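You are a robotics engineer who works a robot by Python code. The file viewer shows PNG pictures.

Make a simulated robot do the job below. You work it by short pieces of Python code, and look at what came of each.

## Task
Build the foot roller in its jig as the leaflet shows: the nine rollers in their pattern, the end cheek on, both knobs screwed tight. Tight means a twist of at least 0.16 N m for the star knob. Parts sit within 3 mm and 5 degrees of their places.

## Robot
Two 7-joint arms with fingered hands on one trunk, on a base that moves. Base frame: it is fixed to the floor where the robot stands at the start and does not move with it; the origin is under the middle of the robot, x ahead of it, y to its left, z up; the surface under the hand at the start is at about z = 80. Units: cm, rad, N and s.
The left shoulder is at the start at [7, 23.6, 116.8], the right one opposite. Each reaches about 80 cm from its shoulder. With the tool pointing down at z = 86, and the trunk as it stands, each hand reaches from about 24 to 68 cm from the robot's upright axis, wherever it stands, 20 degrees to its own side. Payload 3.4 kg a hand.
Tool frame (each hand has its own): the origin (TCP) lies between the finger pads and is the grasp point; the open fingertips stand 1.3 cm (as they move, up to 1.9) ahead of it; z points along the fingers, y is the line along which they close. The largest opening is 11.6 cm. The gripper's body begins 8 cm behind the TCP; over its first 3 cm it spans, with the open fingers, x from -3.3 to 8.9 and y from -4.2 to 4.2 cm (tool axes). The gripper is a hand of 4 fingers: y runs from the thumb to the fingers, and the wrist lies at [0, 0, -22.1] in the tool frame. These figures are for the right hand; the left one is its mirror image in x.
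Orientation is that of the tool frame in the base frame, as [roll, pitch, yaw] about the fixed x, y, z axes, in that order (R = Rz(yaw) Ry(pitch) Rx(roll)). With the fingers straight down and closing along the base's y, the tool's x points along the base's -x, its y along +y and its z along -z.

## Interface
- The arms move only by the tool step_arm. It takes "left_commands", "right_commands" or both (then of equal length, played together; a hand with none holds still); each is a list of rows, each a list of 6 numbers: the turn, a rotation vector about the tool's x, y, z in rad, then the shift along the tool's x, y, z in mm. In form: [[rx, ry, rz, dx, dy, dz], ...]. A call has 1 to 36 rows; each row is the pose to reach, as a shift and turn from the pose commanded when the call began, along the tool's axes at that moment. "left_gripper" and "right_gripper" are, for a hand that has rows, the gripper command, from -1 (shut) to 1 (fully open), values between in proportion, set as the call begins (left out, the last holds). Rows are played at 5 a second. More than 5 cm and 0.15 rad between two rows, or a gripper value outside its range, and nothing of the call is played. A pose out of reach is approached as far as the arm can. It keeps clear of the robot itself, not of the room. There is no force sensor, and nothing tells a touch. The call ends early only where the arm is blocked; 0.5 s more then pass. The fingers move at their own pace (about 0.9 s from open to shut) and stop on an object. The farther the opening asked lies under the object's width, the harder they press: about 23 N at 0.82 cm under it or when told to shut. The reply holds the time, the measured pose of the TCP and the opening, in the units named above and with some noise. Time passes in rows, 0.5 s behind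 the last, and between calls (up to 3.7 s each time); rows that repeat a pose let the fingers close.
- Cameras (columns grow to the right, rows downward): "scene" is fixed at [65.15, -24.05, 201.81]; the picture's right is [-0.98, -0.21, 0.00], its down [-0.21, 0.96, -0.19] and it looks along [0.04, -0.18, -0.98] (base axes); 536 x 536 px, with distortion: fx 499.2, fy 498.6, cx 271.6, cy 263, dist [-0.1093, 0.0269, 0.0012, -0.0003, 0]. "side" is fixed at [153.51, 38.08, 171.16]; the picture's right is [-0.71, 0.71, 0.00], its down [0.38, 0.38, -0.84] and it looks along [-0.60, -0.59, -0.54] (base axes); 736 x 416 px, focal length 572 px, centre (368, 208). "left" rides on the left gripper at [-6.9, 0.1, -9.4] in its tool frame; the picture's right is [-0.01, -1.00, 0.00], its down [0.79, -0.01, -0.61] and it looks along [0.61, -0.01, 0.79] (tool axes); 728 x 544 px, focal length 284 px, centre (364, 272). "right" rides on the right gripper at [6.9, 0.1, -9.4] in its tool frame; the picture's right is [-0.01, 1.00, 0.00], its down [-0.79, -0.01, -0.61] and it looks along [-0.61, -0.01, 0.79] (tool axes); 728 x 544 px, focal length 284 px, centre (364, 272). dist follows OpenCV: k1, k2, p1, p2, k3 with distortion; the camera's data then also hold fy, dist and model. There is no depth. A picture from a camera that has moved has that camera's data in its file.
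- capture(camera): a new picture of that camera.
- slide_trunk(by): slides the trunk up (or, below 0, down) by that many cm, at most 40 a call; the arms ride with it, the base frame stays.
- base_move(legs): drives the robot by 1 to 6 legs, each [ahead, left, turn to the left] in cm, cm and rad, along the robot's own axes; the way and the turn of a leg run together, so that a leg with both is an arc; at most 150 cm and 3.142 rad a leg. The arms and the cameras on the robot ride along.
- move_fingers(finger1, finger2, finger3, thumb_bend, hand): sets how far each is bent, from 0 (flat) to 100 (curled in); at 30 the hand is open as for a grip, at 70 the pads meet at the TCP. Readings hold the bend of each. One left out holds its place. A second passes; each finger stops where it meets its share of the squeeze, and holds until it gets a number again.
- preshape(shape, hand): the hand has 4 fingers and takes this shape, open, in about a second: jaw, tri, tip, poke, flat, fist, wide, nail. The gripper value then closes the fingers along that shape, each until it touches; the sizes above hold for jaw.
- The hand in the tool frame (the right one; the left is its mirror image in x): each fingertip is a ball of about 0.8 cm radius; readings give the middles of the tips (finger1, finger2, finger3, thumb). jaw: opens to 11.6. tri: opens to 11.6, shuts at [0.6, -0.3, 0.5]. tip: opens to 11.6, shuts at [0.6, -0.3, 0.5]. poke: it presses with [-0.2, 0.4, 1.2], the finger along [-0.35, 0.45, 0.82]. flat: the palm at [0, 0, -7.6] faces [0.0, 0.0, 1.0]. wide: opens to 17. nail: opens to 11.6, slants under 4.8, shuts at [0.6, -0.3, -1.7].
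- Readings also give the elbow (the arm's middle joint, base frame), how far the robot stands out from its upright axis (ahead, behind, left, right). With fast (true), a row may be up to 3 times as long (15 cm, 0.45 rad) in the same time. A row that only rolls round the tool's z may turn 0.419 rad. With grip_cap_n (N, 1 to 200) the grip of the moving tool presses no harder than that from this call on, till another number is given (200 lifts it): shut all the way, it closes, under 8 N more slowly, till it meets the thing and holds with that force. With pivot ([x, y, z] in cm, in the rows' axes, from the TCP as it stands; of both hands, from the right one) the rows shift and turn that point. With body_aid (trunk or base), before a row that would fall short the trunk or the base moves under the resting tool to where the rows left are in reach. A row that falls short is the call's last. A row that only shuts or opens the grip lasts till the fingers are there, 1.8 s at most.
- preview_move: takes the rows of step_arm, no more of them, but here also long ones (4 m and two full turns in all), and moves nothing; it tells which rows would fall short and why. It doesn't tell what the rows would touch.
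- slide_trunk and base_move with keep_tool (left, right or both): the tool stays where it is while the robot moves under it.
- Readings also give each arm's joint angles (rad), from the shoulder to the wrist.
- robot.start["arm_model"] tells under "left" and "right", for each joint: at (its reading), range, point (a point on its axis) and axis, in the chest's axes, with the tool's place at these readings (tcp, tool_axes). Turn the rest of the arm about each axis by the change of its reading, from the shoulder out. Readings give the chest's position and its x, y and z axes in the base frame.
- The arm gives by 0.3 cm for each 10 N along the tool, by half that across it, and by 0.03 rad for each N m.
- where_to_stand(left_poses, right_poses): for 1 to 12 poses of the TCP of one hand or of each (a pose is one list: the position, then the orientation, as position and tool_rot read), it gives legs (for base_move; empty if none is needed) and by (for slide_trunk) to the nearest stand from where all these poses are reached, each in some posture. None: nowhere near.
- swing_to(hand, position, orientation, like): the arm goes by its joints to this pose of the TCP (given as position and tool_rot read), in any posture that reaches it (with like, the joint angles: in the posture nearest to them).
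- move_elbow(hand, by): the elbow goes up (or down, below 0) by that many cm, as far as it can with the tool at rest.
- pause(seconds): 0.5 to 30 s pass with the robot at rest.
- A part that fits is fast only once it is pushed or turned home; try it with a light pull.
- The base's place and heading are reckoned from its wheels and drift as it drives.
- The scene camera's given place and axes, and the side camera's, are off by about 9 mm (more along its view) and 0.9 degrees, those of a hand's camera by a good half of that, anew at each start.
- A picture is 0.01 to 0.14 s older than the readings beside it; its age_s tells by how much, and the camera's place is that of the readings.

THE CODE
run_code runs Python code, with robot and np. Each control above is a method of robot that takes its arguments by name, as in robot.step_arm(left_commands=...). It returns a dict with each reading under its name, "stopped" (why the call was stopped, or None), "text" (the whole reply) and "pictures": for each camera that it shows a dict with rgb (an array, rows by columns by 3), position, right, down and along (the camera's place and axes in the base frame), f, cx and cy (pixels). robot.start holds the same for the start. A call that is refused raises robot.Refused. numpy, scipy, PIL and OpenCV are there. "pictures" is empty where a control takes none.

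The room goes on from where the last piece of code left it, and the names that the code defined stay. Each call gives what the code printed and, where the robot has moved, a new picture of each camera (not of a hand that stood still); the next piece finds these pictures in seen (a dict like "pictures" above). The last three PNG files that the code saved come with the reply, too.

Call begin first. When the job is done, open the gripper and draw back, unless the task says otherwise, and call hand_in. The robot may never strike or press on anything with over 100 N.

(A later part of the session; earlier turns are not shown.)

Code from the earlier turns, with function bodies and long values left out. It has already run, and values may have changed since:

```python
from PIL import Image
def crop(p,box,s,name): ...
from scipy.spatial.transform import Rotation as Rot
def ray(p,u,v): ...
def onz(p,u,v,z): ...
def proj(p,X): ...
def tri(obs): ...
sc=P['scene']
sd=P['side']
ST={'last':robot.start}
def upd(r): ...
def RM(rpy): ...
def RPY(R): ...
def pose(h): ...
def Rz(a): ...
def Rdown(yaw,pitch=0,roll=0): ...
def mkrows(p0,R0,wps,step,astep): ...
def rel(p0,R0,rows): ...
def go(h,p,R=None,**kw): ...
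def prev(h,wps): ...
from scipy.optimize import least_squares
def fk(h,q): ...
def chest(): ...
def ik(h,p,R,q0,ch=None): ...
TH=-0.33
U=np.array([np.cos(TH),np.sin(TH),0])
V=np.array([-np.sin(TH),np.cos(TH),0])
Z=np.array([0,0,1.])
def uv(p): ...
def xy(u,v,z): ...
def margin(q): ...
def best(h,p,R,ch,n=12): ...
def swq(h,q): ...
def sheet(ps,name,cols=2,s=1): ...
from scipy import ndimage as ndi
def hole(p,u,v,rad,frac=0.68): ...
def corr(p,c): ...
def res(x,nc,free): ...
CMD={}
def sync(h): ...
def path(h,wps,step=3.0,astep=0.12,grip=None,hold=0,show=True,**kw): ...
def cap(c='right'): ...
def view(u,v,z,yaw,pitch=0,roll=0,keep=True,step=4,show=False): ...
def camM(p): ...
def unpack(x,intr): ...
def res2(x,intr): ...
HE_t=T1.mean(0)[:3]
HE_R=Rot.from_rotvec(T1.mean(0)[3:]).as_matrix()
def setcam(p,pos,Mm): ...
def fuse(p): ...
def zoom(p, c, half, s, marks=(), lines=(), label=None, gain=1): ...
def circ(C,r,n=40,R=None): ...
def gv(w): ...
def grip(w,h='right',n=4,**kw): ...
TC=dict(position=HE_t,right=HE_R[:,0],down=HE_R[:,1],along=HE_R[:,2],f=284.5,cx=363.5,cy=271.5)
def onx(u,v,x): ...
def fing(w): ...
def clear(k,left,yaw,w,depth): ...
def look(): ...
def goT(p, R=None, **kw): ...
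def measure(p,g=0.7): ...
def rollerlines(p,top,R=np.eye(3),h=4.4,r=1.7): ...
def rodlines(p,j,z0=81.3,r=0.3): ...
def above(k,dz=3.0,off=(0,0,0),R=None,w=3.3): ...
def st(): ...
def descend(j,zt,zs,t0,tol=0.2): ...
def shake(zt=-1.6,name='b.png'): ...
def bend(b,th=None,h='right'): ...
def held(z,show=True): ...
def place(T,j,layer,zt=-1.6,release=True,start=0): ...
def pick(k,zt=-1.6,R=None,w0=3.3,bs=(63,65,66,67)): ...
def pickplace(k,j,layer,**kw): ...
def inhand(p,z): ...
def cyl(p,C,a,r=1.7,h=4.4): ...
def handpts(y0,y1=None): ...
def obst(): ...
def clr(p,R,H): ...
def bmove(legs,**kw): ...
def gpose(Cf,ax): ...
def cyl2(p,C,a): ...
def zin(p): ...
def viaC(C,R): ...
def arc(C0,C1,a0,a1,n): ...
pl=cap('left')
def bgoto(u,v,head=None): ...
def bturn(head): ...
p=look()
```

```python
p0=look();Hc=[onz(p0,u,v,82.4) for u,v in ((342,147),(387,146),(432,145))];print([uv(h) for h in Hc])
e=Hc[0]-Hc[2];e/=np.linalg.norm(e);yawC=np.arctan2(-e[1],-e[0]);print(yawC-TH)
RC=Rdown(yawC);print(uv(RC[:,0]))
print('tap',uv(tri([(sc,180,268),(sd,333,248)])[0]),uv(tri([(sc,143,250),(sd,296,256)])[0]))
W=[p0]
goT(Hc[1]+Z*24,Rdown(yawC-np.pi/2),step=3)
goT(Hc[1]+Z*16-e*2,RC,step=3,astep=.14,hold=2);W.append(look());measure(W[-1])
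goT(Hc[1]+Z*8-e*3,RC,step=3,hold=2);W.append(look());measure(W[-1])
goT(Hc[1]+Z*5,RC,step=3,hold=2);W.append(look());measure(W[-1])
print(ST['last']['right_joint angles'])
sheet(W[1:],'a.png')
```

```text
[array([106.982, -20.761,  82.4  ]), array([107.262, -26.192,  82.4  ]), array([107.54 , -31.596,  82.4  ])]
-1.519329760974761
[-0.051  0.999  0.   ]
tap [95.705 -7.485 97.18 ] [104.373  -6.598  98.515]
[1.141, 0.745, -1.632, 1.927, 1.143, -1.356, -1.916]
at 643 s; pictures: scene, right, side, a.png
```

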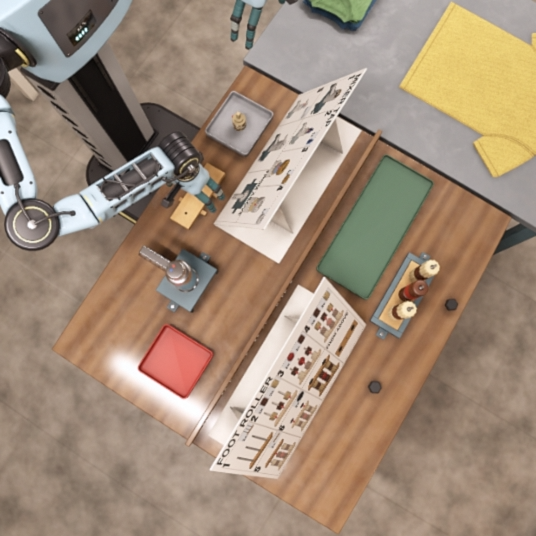

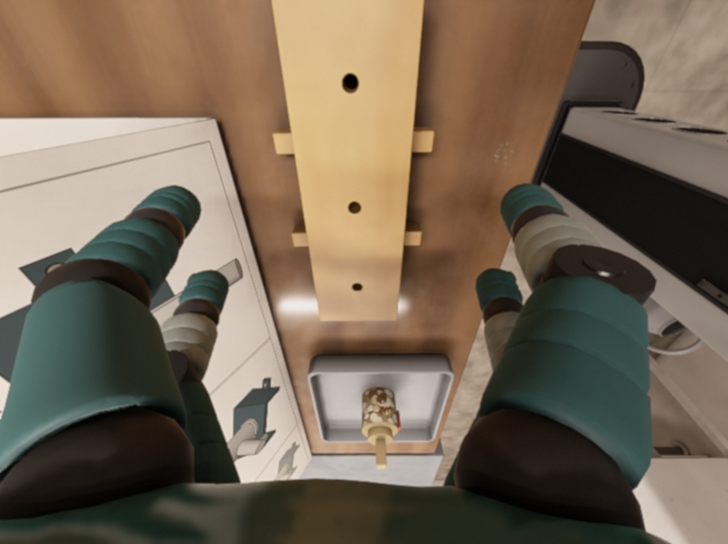

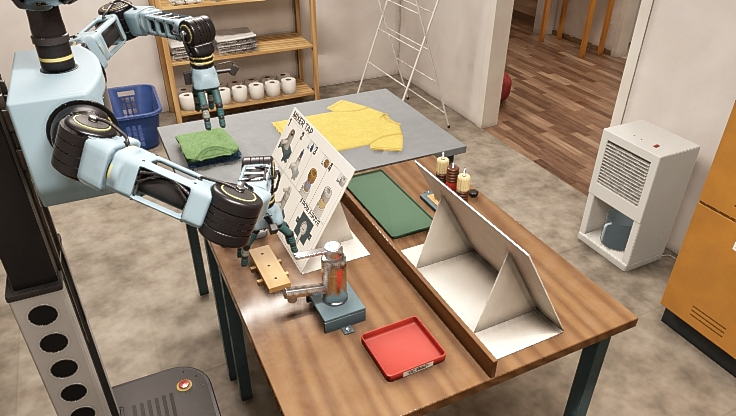

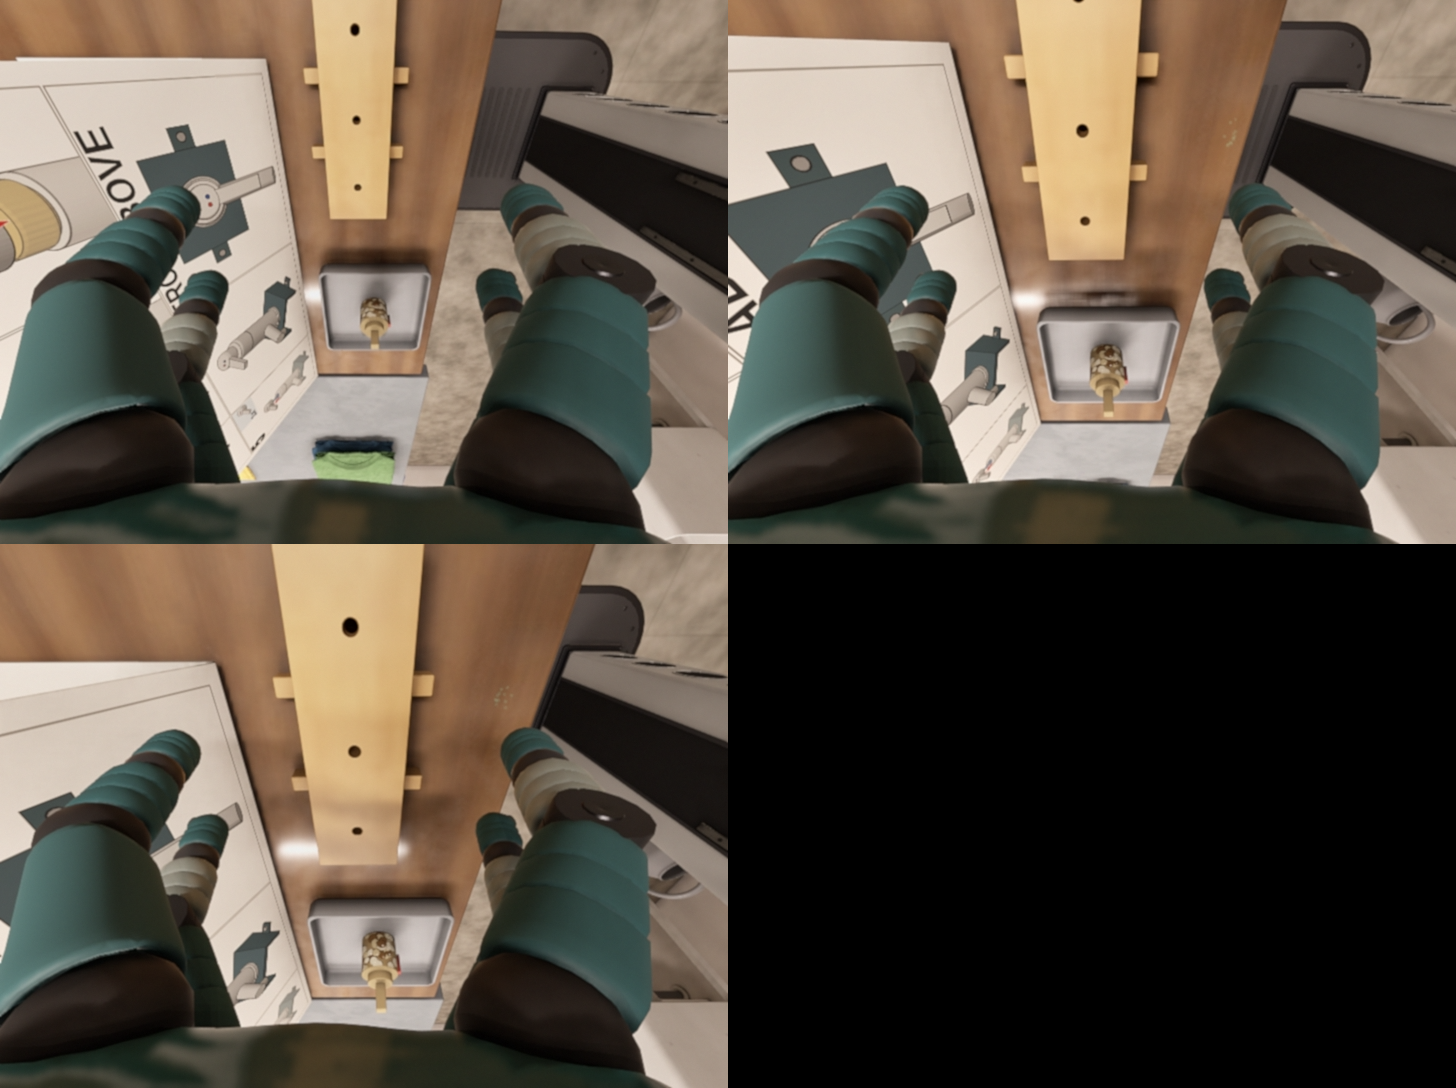

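```python
pk=[[(0,342,147),(1,355,29),(3,350,82)],[(0,387,146),(1,356,120),(2,354,130),(3,354,207)],[(0,432,145),(1,358,187),(2,357,221),(3,357,287)]]
Hc=[]
for t in pk:
    o=[];rs=[]
    for i,u,v in t:
        p=W[i];dep=(onz(p,u,v,82.3)-p['position'])@p['along'];u2,v2,r2=hole(p,u,v,.33*284.5/dep,frac=.75);o.append((p,u2,v2));rs.append(r2*dep/284.5)
    Xr,er=tri(o);Hc.append(Xr);print(uv(Xr),np.round(er,3),np.round(rs,2))
Hc=np.array(Hc);print(np.linalg.norm(np.diff(Hc,axis=0),axis=1))
e=Hc[0]-Hc[2];e[2]=0;e/=np.linalg.norm(e);n_=np.cross(Z,e);zc=Hc[:,2].mean()
loc=lambda X:np.array([(X-Hc[1])@e,(X-Hc[1])@n_,X[2]])
for n,o in dict(c1=[(0,457,167),(1,330,219),(2,321,260),(3,320,320)],c2=[(0,463,120),(1,386,218),(2,396,259),(3,398,320)],b1=[(1,305,83),(2,278,80),(3,276,155)],b2=[(1,409,83),(2,430,77),(3,433,152)],b3=[(1,313,158),(2,296,182),(3,294,247)],b4=[(1,403,158),(2,418,181),(3,421,245)]).items():
    Xr,er=tri([(W[i],u,v) for i,u,v in o]);print(n,loc(Xr),np.round(er,2))
print([loc(onz(W[0],u,v,zc)) for u,v in ((314,124),(319,171))])
def rect(C,e,n,a,b): return np.array([C+e*a*s1+n*b*s2 for s1,s2 in((1,1),(1,-1),(-1,-1),(-1,1),(1,1))])
sheet([zoom(W[0],(388,140),(90,60),6,lines=[proj(W[0],rect(Hc[1],e,n_,8.6,2.7))])],'a.png',1)
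sheet([zoom(W[3],proj(W[3],h)[0],20,10,lines=[proj(W[3],circ(h,.3))]) for h in Hc],'b.png',3)
Image.fromarray(zoom(W[3],(354,190),(110,90),5,lines=[proj(W[3],rect(Hc[1],e,n_,8.6,2.7))])).save('c.png')
```

```text
[107.07  -20.857  82.968] [0.096 0.071 0.04 ] [0.35 0.4  0.39]
[107.321 -26.197  82.906] [0.087 0.083 0.062 0.009] [0.35 0.36 0.37 0.35]
[107.6   -31.555  82.869] [0.07  0.093 0.068 0.009] [0.36 0.35 0.34 0.32]
[5.346 5.365]
c1 [-8.856  2.721 82.362] [0.02 0.05 0.07 0.03]
c2 [-8.464 -2.722 82.838] [0.08 0.06 0.06 0.07]
b1 [ 2.21   3.931 81.571] [0.06 0.09 0.03]
b2 [ 2.184 -4.096 81.017] [0.07 0.07 0.02]
b3 [-3.346  3.921 81.368] [0.05 0.05 0.01]
b4 [-3.469 -4.091 81.011] [0.08 0.1  0.03]
[array([ 8.44 , -2.575, 82.914]), array([ 8.468,  2.72 , 82.914])]
at 643 s; pictures: a.png, b.png, c.png
```

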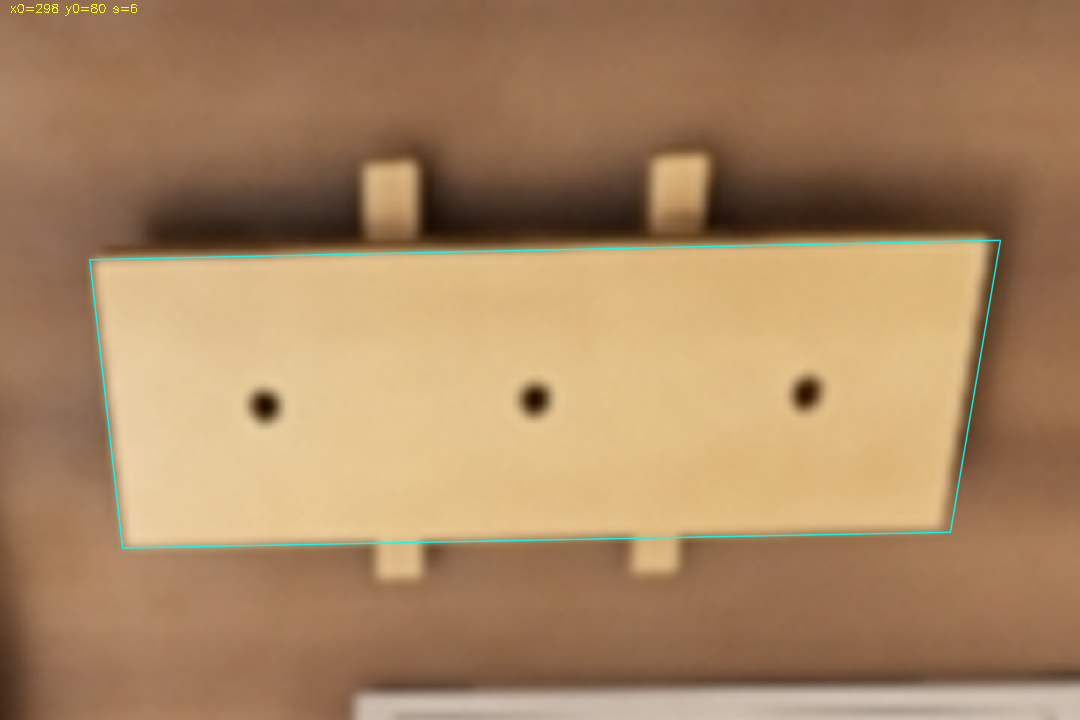

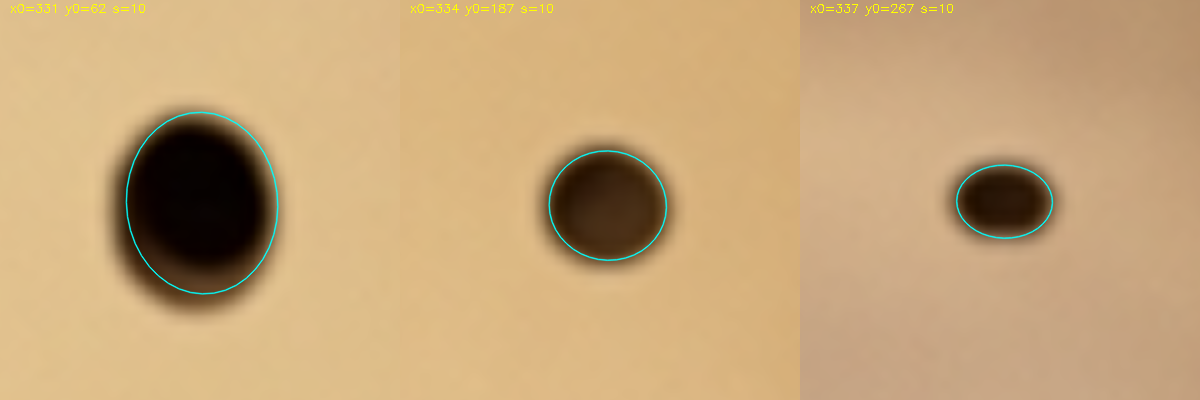

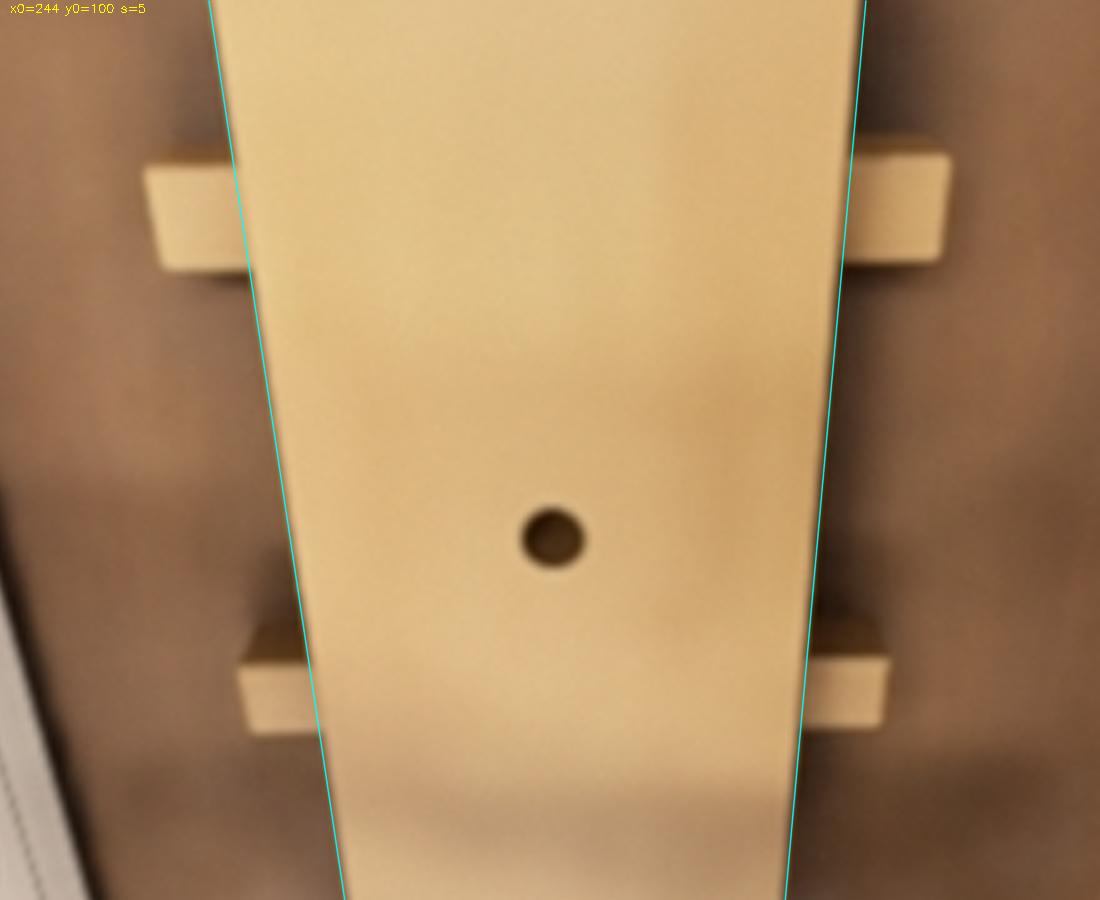

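```python
yawC=np.arctan2(-e[1],-e[0]);RC=Rdown(yawC)
for dp,R in [(Z*4+e*3,RC),(Z*5-e*1.5+n_*-3,Rdown(yawC,0,0.3)),(Z*6+n_*-2,Rdown(yawC,0,-0.0)),(Z*4+e*1,RC)]:
    print(uv(n_),uv(R[:,2]))
    break
for dp,R in [(Z*4+e*4,RC),(Z*5+e*2+U*5,Rdown(yawC,0,0.45*np.sign(Rdown(yawC,0,.45)[:,2]@-U))),(Z*4+e*1,RC)]:
    r=prev('right',[(Hc[1]+dp,R)])
    if 'fall short' in r['text']: continue
    goT(Hc[1]+dp,R,step=2,hold=2,grip=gv(9));W.append(look());measure(W[-1])
sheet(W[4:],'a.png')
```

```text
[-0.999 -0.05   0.   ] [ 0.  0. -1.]
every row is in reach
right fingertips at the last pose, as now bent (base frame): [[100.7, -55.6, 86.5], [99.6, -59.2, 86.5], [87.5, -55.8, 86.5], [88.7, -52.2, 86.5]]
every row is in reach
right fingertips at the last pose, as now bent (base frame): [[102.9, -58.5, 85.3], [101.9, -62.2, 85.3], [93.4, -59.8, 89.6], [94.3, -56.1, 89.7]]
every row is in reach
right fingertips at the last pose, as now bent (base frame): [[99.0, -58.3, 86.2], [98.0, -61.9, 86.2], [87.8, -59.0, 86.4], [88.8, -55.4, 86.4]]
at 648 s; pictures: scene, right, side, a.png
```

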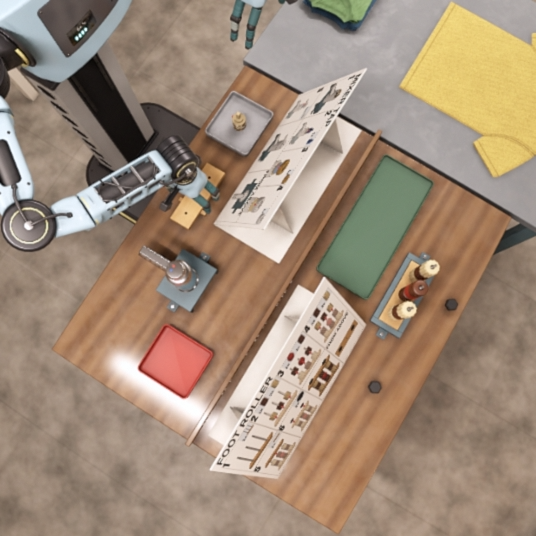

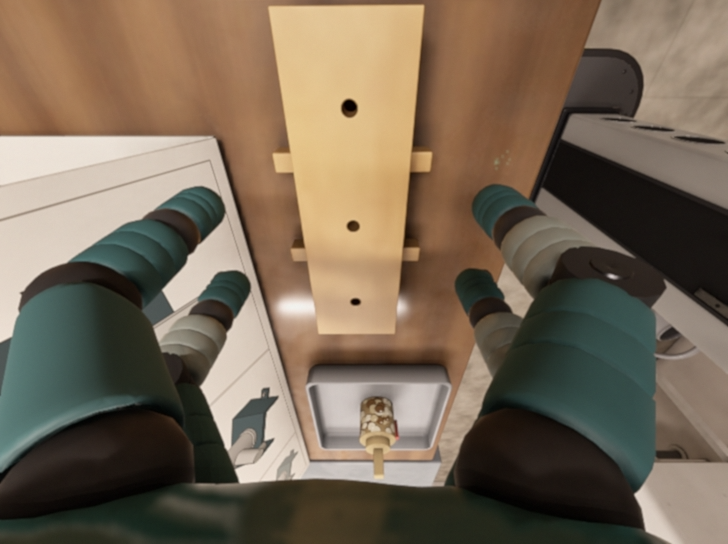

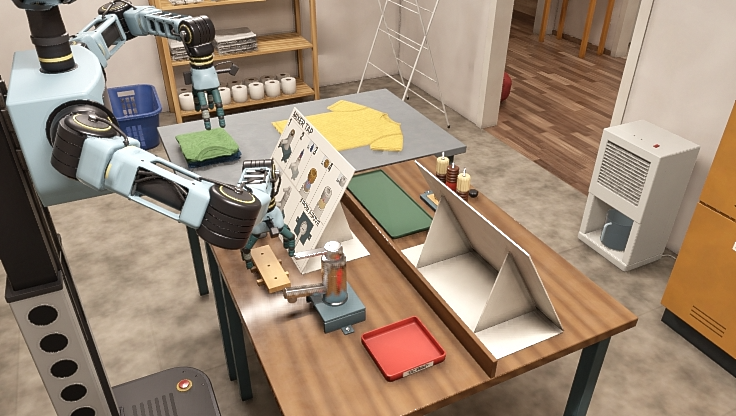

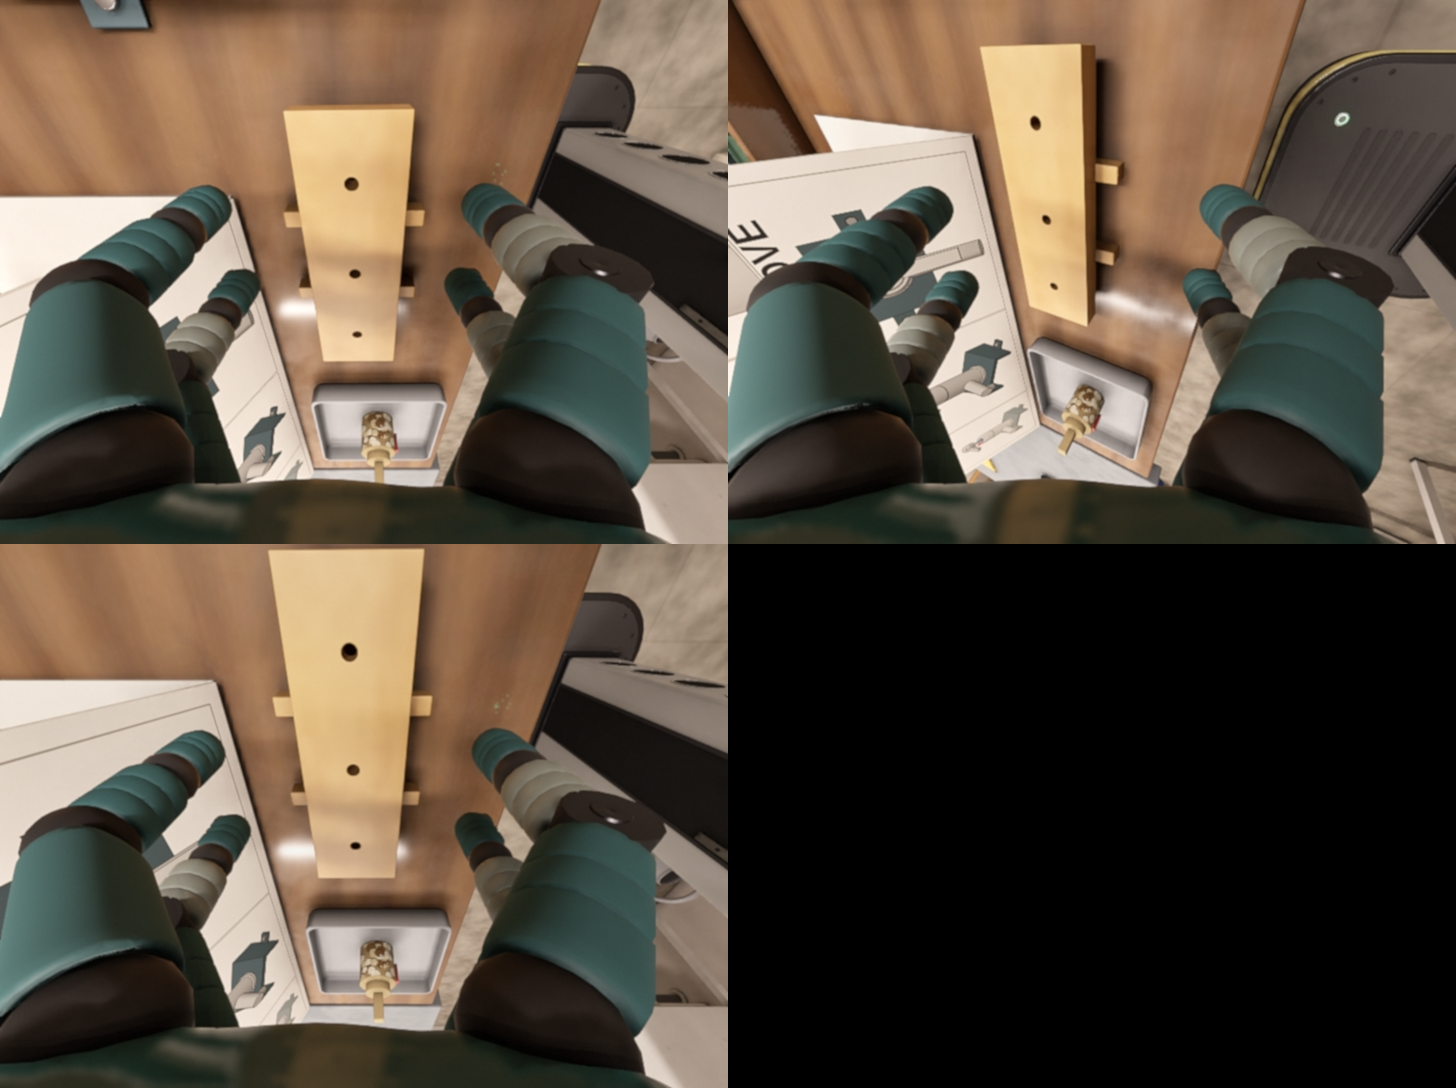

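```python
def edges(p,A,B,inside,n=24,srch=4,chan=None,t0=.04,t1=.96,thr=8):
    # find the bright-inside edge of segment A-B (3D); returns (t, pixel) pairs
    g=p['rgb'].astype(np.float32);g=(g[:,:,0]+g[:,:,1])/2 if chan is None else chan(g);out=[]
    for t in np.linspace(t0,t1,n):
        X=A+(B-A)*t;q=proj(p,[X,X+(B-A)*.01,X+inside*.1]);d=q[1]-q[0];d/=np.linalg.norm(d);nn=np.array([-d[1],d[0]])
        if nn@(q[2]-q[0])<0:nn=-nn
        if not(8<q[0][0]<720 and 3<q[0][1]<470):continue
        s_=np.arange(-srch,srch+.01,.25);pts=q[0]+s_[:,None]*nn
        pr=np.mean([ndi.map_coordinates(g,[pts[:,1]+k*d[1],pts[:,0]+k*d[0]],order=1,mode='nearest') for k in(-1,0,1)],0)
        gr=ndi.gaussian_filter1d(pr,2,order=1,mode='nearest')*4;i=np.argmax(gr)
        if gr[i]<thr or i<3 or i>len(s_)-4:continue
        w=np.maximum(gr[max(0,i-4):i+5]-gr[i]*.5,0);s0=(w*s_[max(0,i-4):i+5]).sum()/w.sum()
        out.append((t,q[0]+s0*nn,nn))
    return out
def cheekobs(p,C,Rm,dims,frac=.6,sides=(0,1,2,3),srch=4):
    a,b,sp=dims;K=np.array([[a,b,0],[a,-b,0],[-a,-b,0],[-a,b,0]]);eo=[];ho=[]
    for i in sides:
        A,B=K[i],K[(i+1)%4];ins=-(A+B)/2;ins/=np.linalg.norm(ins)
        for t,q,nn in edges(p,C+Rm@A,C+Rm@B,Rm@ins,n=10 if i%2==0 else 24,srch=srch): eo.append((i,t,q,nn))
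    for j in range(3):
        X=C+Rm@np.array([(1-j)*sp,0,0]);u,v=proj(p,X)[0];dep=(X-p['position'])@p['along']
        if 14<v<460:
            u2,v2,r2=hole(p,u,v,.33*284.5/dep,frac=frac)
            if .22<r2*dep/284.5<.5: ho.append((j,np.array([u2,v2])))
    return eo,ho
def cheekres(p,C,Rm,dims,eo,ho):
    a,b,sp=dims;K=np.array([[a,b,0],[a,-b,0],[-a,-b,0],[-a,b,0]]);r=[]
    if eo:
        Q=proj(p,np.array([K[i]+(K[(i+1)%4]-K[i])*t for i,t,q,nn in eo])@Rm.T+C);r+=list(((Q-np.array([o[2] for o in eo]))*np.array([o[3] for o in eo])).sum(1)/.5)
    for j,q in ho: r+=list((proj(p,C+Rm@np.array([(1-j)*sp,0,0]))[0]-q)/.15)
    return np.array(r)
def pert(p,d):
    Mm=Rot.from_rotvec(d[3:]).as_matrix()@p['R']@HE_R;return setcam(p,p['p']+d[:3]+Mm@HE_R.T@HE_t,Mm)
x=np.r_[Hc[1][:2],82.75,np.arctan2(e[1],e[0]),8.5,2.68,5.43,np.zeros(6*len(W))]
for it in range(3):
    ob=[cheekobs(pert(p,x[7+6*i:13+6*i]),x[:3],Rz(x[3]),x[4:7],sides=(1,2,3) if i in(4,) else ((0,2,3) if i==5 else (0,1,2,3)),srch=4-it) for i,p in enumerate(W)]
    f=lambda x:np.concatenate([cheekres(pert(p,x[7+6*i:13+6*i]),x[:3],Rz(x[3]),x[4:7],*ob[i]) for i,p in enumerate(W)]+[(x[7:].reshape(-1,6)/np.array([.04]*3+[.0012]*3)).ravel()])
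    s3=least_squares(f,x,loss='soft_l1',x_scale='jac');x=s3.x;print(uv(x[:3]),x[3]-TH,x[4:7],np.std(s3.fun))
CK=x[:3].copy();RK=Rz(x[3]);DIM=x[4:7].copy();e=RK[:,0];n_=RK[:,1]
p=pert(W[5],x[7+30:13+30])
L=[proj(p,rect(CK,e,n_,*DIM[:2])),(proj(p,rect(CK-Z*1.3,e,n_,*DIM[:2])),(255,0,255))]+[(proj(p,rect(CK+e*2.75*s_-Z*dz,e,n_,.5,4.0)),(0,255,0)) for s_ in(-1,1) for dz in(1.3,CK[2]-80)]
Image.fromarray(zoom(p,(330,185),(90,150),4,lines=L)).save('a.png');Image.fromarray(zoom(p,(330,185),(90,150),4)).save('b.png')
```

```text
[107.287 -26.276  82.644] 1.6226921542107986 [8.536 2.711 5.421] 0.43096978545448217
[107.287 -26.28   82.635] 1.6227087999920493 [8.535 2.714 5.424] 0.4382254783169368
[107.287 -26.28   82.635] 1.6227097301877365 [8.535 2.714 5.424] 0.42768254277853174
at 648 s; pictures: a.png, b.png
```

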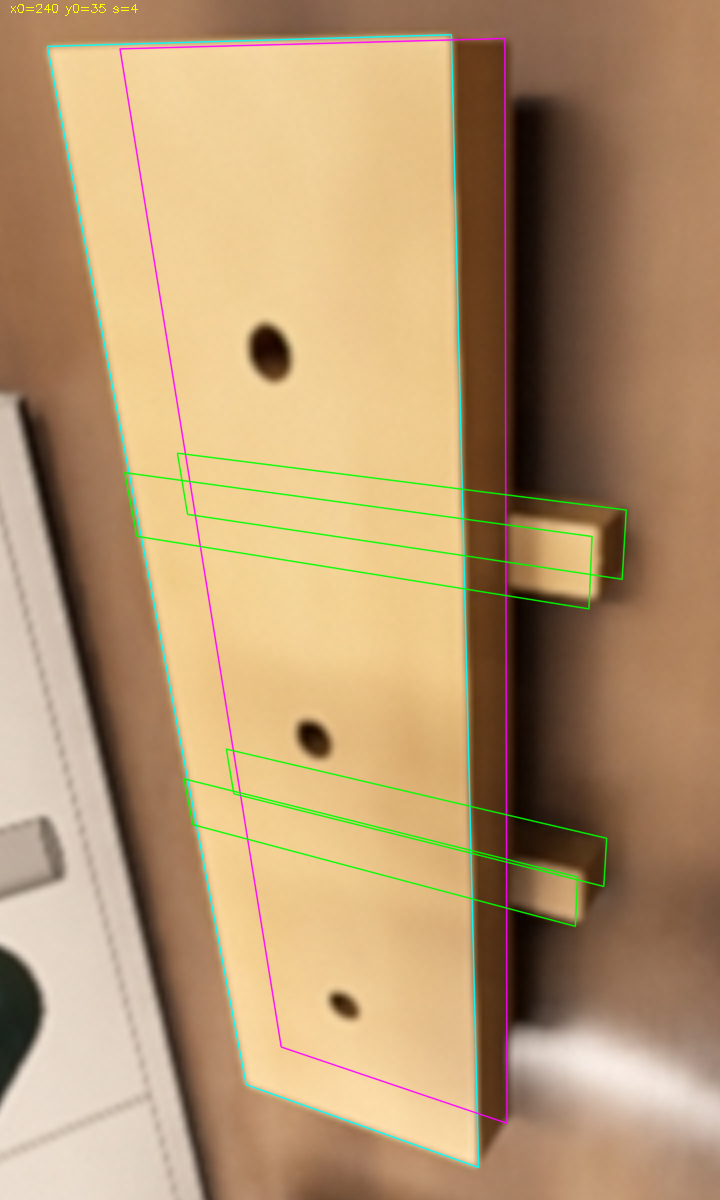

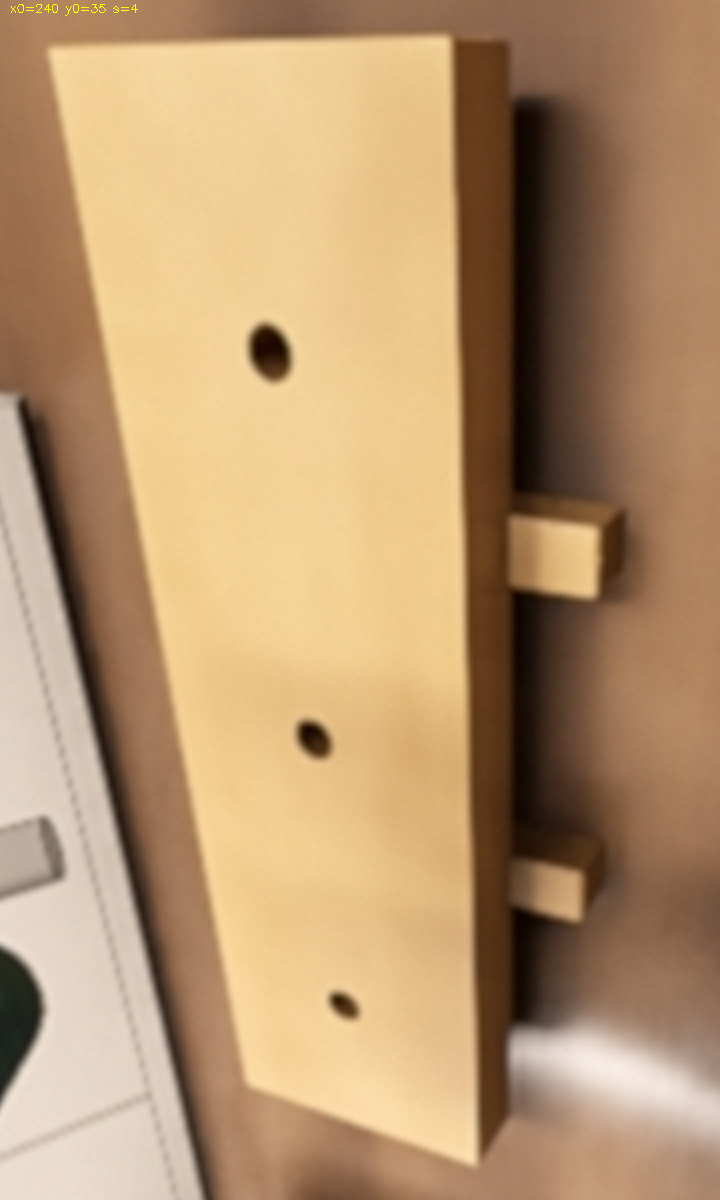

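```python
yawC=np.arctan2(-e[1],-e[0]);RC=Rdown(yawC)
def cheekpose(p,C0,R0,its=3,prior=(.5,.5,.5,.05,.05,.05),sides=(0,1,2,3),mask=None,frac=.6):
    # pose of the cheek's top centre in the frame of camera dict p
    d=np.zeros(6)
    for it in range(its):
        C=C0+d[:3];Rm=Rot.from_rotvec(d[3:]).as_matrix()@R0
        eo,ho=cheekobs(p,C,Rm,DIM,sides=sides,srch=(6,3,2.5)[min(it,2)],frac=frac)
        if mask is not None: eo=[o for o in eo if mask(o)]
        s_=least_squares(lambda d:np.r_[cheekres(p,C0+d[:3],Rot.from_rotvec(d[3:]).as_matrix()@R0,DIM,eo,ho),d/np.array(prior)],d,loss='cauchy',x_scale='jac');d=s_.x
    return C0+d[:3],Rot.from_rotvec(d[3:]).as_matrix()@R0,(len(eo),len(ho),np.median(np.abs(s_.fun)))
def fmask(p):
    def m(o):
        q=o[2]-o[3]*4;c=p['rgb'][int(q[1]),int(q[0])].astype(int);q=o[2]+o[3]*3;c2=p['rgb'][int(q[1]),int(q[0])].astype(int)
        return c2[0]>c2[2]+30 and c[0]>c[1]+3
    return m
def tcam(p): q=dict(TC);q['rgb']=p['rgb'];return q
goT(CK+Z*2.0,RC,step=1,hold=2,grip=gv(6.7),grip_cap_n=20);p=look()
C,Rm,info=cheekpose(p,CK,RK,prior=(.3,.3,.03,.002,.002,.03),mask=fmask(p));print(uv(C-CK),Rot.from_matrix(Rm@RK.T).as_rotvec(),info)
measure(p);dC=C-CK
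goT(CK+dC*[1,1,0]-Z*0.1,RC,step=.6,hold=2);pa=look();print(uv(pa['p']-CK))
for b in (50,52,54): bend(b);st()
upd(robot.pause(seconds=1));st();pb=look()
Ck0=np.array([0,0,-0.1]);Rk0=np.diag([1.,-1,-1])
def cheekin(p,C0=None,R0=None,prior=(.5,.5,.3,.05,.05,.05),show=True):
    q=tcam(p);C,Rm,info=cheekpose(q,Ck0 if C0 is None else C0,Rk0 if R0 is None else R0,prior=prior,mask=fmask(q))
    if show: print('cheek in hand',C,Rot.from_matrix(Rm@Rk0.T).as_rotvec(),info)
    return C,Rm
def cheeklines(q,C,Rm): return [proj(q,rect(C,Rm[:,0],Rm[:,1],*DIM[:2]))]+[proj(q,circ(C+Rm[:,0]*DIM[2]*s_,.33,R=Rm)) for s_ in(-1,0,1)]
cheekin(pa);cheekin(pb)
goT(CK+dC*[1,1,0]+Z*0.9,RC,step=.4,hold=2);pc=look();st();Ci,Ri=cheekin(pc)
sheet([zoom(p,(350,200),(170,200),1.6,lines=cheeklines(tcam(p),Ci,Ri)) for p in (pa,pb,pc)],'a.png',3)
```

```text
[ 0.077 -0.055 -0.008] [-0.001 -0.     0.001] (53, 3, np.float64(0.2550579268255918))
[ 0.118 -0.027 -0.167]
651.6 6.05 [[1.9, 3.78, 0.58], [-1.91, 3.76, 0.54], [-1.94, -3.78, 0.47], [1.84, -3.77, 0.47]] [49.0, 49.0, 50.0, 50.0]
652.7 5.45 [[1.92, 3.48, 0.5], [-1.97, 3.69, 0.48], [-1.88, -3.64, 0.49], [1.86, -3.57, 0.47]] [52.0, 50.0, 50.0, 52.0]
654.1 5.11 [[1.87, 3.32, 0.52], [-1.97, 3.69, 0.48], [-1.88, -3.64, 0.49], [2.01, -3.39, 0.41]] [53.0, 50.0, 50.0, 52.0]
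655.1 5.05 [[1.87, 3.54, 0.5], [-1.97, 3.69, 0.48], [-1.88, -3.64, 0.49], [1.89, -3.09, 0.46]] [52.0, 50.0, 50.0, 53.0]
cheek in hand [ 0.02  -0.032 -0.137] [-0.003 -0.005  0.001] (52, 3, np.float64(0.2543865363972535))
cheek in hand [-0.002  0.197 -0.128] [ 0.015 -0.002 -0.002] (45, 3, np.float64(0.2818619061986283))
656.3 5.05 [[1.87, 3.54, 0.5], [-1.89, 3.67, 0.61], [-1.88, -3.64, 0.49], [1.89, -3.09, 0.46]] [52.0, 50.0, 50.0, 53.0]
cheek in hand [ 0.003  0.19  -0.118] [ 0.019 -0.003  0.006] (45, 3, np.float64(0.3464614377251826))
at 656 s; pictures: scene, right, side, a.png
```

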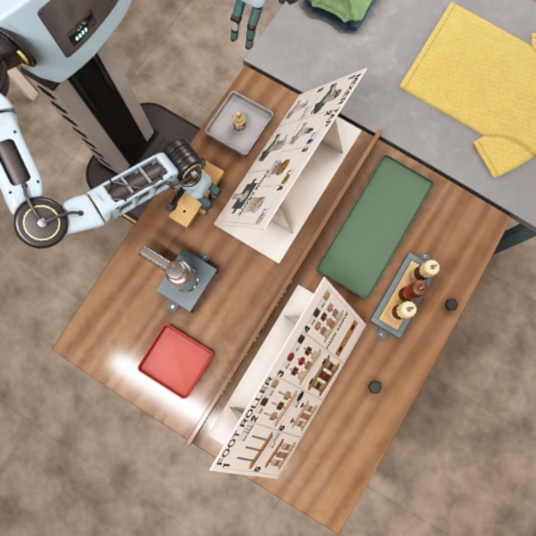

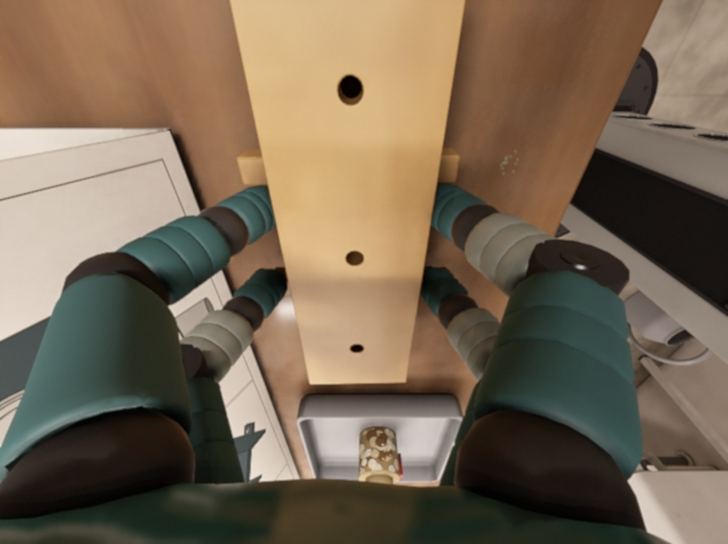

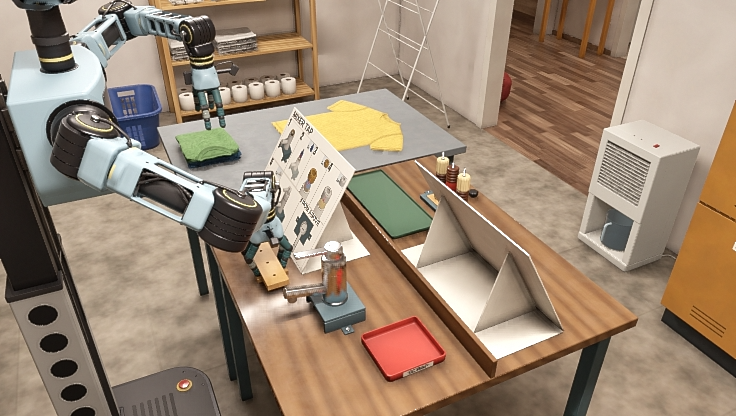

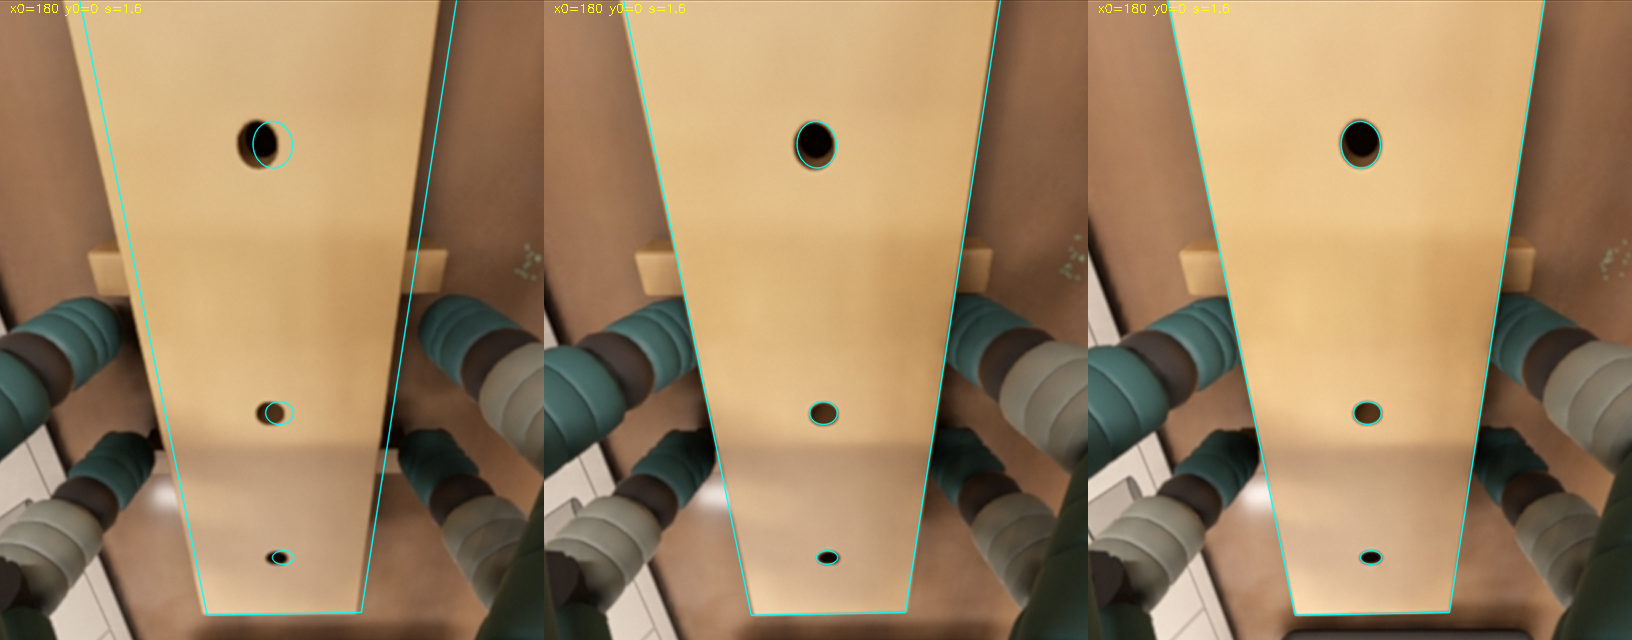

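```python
upd(robot.move_fingers(finger2=52.5,finger3=55.5,hand='right'));st();upd(robot.pause(seconds=1));st();Ci,Ri=cheekin(look(),Ci,Ri)
p0c,R0c=CMD['right']
path('right',[(p0c+Z*1.5,R0c),(p0c,R0c),(p0c+Z*1.5,R0c),(p0c+Z*.3+U*1.0,R0c),(p0c+Z*.3+V*1.0,R0c),(p0c,R0c)],step=3,show=False);st();cheekin(look(),Ci,Ri)
upd(robot.pause(seconds=15));st();Ci,Ri=cheekin(look(),Ci,Ri)
```

```text
657.1 5.0 [[1.9, 3.25, 0.51], [-1.97, 3.78, 0.48], [-1.88, -3.43, 0.49], [1.8, -3.25, 0.54]] [53.0, 49.0, 51.0, 54.0]
658.1 5.08 [[1.77, 3.39, 0.55], [-1.97, 3.78, 0.48], [-1.88, -3.43, 0.49], [1.81, -3.1, 0.49]] [52.0, 49.0, 51.0, 55.0]
cheek in hand [ 0.001  0.175 -0.064] [-0.005 -0.022 -0.009] (45, 3, np.float64(0.3111926070298319))
659.9 5.08 [[1.77, 3.39, 0.55], [-1.97, 3.78, 0.48], [-1.87, -3.65, 0.48], [1.81, -3.1, 0.49]] [52.0, 49.0, 51.0, 55.0]
cheek in hand [-0.01   0.175 -0.056] [-0.003 -0.024 -0.008] (45, 3, np.float64(0.32781400865956045))
674.9 5.08 [[1.77, 3.39, 0.55], [-1.97, 3.78, 0.48], [-1.87, -3.65, 0.48], [1.81, -3.1, 0.49]] [52.0, 49.0, 51.0, 55.0]
cheek in hand [-0.01   0.175 -0.055] [-0.003 -0.025 -0.008] (45, 3, np.float64(0.33666858632686875))
at 675 s; pictures: scene, side
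```

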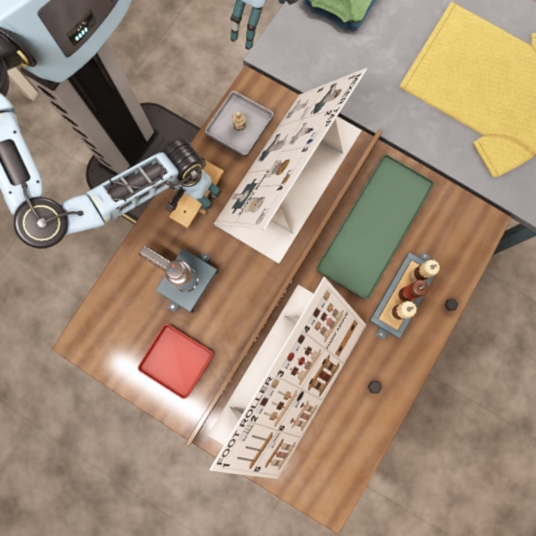

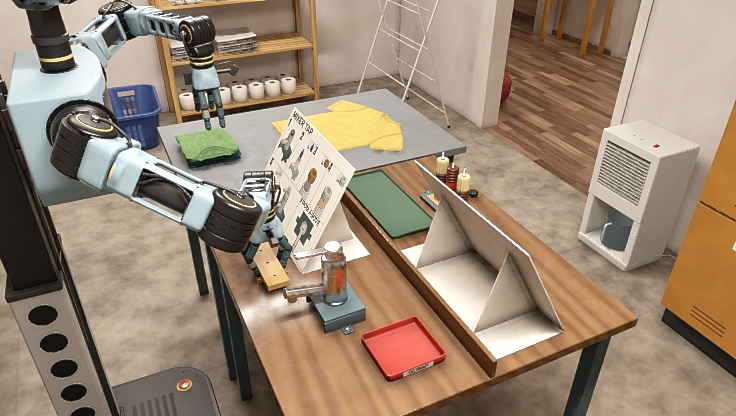

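```python
goT(CK+dC*[1,1,0]+Z*0.05,RC,step=.3,hold=2);grip(6.7,n=4);st()
p=look();C,Rm,info=cheekpose(p,CK,RK,prior=(.3,.3,.03,.002,.002,.03),mask=fmask(p));print(uv(C-CK),Rot.from_matrix(Rm@RK.T).as_rotvec(),info);measure(p,.5)
CK2=C.copy();CK2[2]=CK[2];e2=Rm[:,0];RC=Rdown(np.arctan2(-e2[1],-e2[0]))
goT(CK2-Z*0.0,RC,step=.3,hold=2);cheekin(look())
for w in (5.7,5.2,4.7):
    grip(w,n=5,grip_cap_n=20);st()
cheekin(look())
goT(CK2+Z*0.9,RC,step=.4,hold=2);st();Ci,Ri=cheekin(look())
p0c,R0c=CMD['right']
path('right',[(p0c+Z*1.5,R0c),(p0c,R0c),(p0c+Z*1.5,R0c),(p0c+Z*.3+U*1.0,R0c),(p0c+Z*.3+V*1.0,R0c),(p0c,R0c)],step=3,show=False);st();cheekin(look(),Ci,Ri)
upd(robot.pause(seconds=15));st();p=look();Ci,Ri=cheekin(p,Ci,Ri)
Image.fromarray(zoom(p,(350,200),(170,200),2.5,lines=cheeklines(tcam(p),Ci,Ri))).save('a.png')
```

```text
677.2 6.59 [[1.91, 4.06, 0.54], [-1.93, 4.17, 0.38], [-1.81, -4.08, 0.49], [1.84, -4.19, 0.41]] [47.0, 47.0, 47.0, 48.0]
[0.198 0.02  0.068] [-0.002  0.     0.008] (53, 3, np.float64(0.3666683022738999))
cheek in hand [ 0.011 -0.015 -0.085] [-0.001 -0.005  0.002] (51, 3, np.float64(0.20349527354925961))
679.3 5.78 [[1.9, 3.74, 0.55], [-1.87, 3.71, 0.44], [-1.9, -3.66, 0.4], [1.83, -3.74, 0.55]] [50.0, 50.0, 50.0, 50.0]
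680.9 5.29 [[1.91, 3.38, 0.5], [-1.9, 3.45, 0.46], [-1.9, -3.41, 0.3], [1.75, -3.38, 0.49]] [52.0, 51.0, 52.0, 52.0]
682.3 5.0 [[1.83, 3.2, 0.45], [-1.86, 3.33, 0.62], [-1.97, -3.23, 0.43], [1.8, -3.26, 0.43]] [53.0, 53.0, 53.0, 52.0]
cheek in hand [ 0.032  0.014 -0.088] [ 0.002 -0.003 -0.013] (43, 3, np.float64(0.25477002828892537))
683.4 5.0 [[1.92, 3.3, 0.51], [-1.86, 3.33, 0.62], [-1.97, -3.23, 0.43], [1.8, -3.26, 0.43]] [53.0, 53.0, 53.0, 52.0]
cheek in hand [ 0.03   0.018 -0.081] [ 0.003 -0.003 -0.012] (43, 3, np.float64(0.34443341064408217))
685.1 5.0 [[1.92, 3.3, 0.51], [-1.86, 3.33, 0.62], [-1.97, -3.23, 0.43], [1.8, -3.26, 0.43]] [53.0, 53.0, 53.0, 52.0]
cheek in hand [ 0.03   0.018 -0.082] [ 0.003 -0.003 -0.012] (42, 3, np.float64(0.21350208656516395))
700.1 5.0 [[1.92, 3.3, 0.51], [-1.86, 3.33, 0.62], [-1.97, -3.23, 0.43], [1.8, -3.26, 0.43]] [53.0, 53.0, 53.0, 52.0]
cheek in hand [ 0.03   0.018 -0.08 ] [ 0.003 -0.003 -0.012] (43, 3, np.float64(0.3485576119984065))
at 700 s; pictures: scene, side, a.png
```

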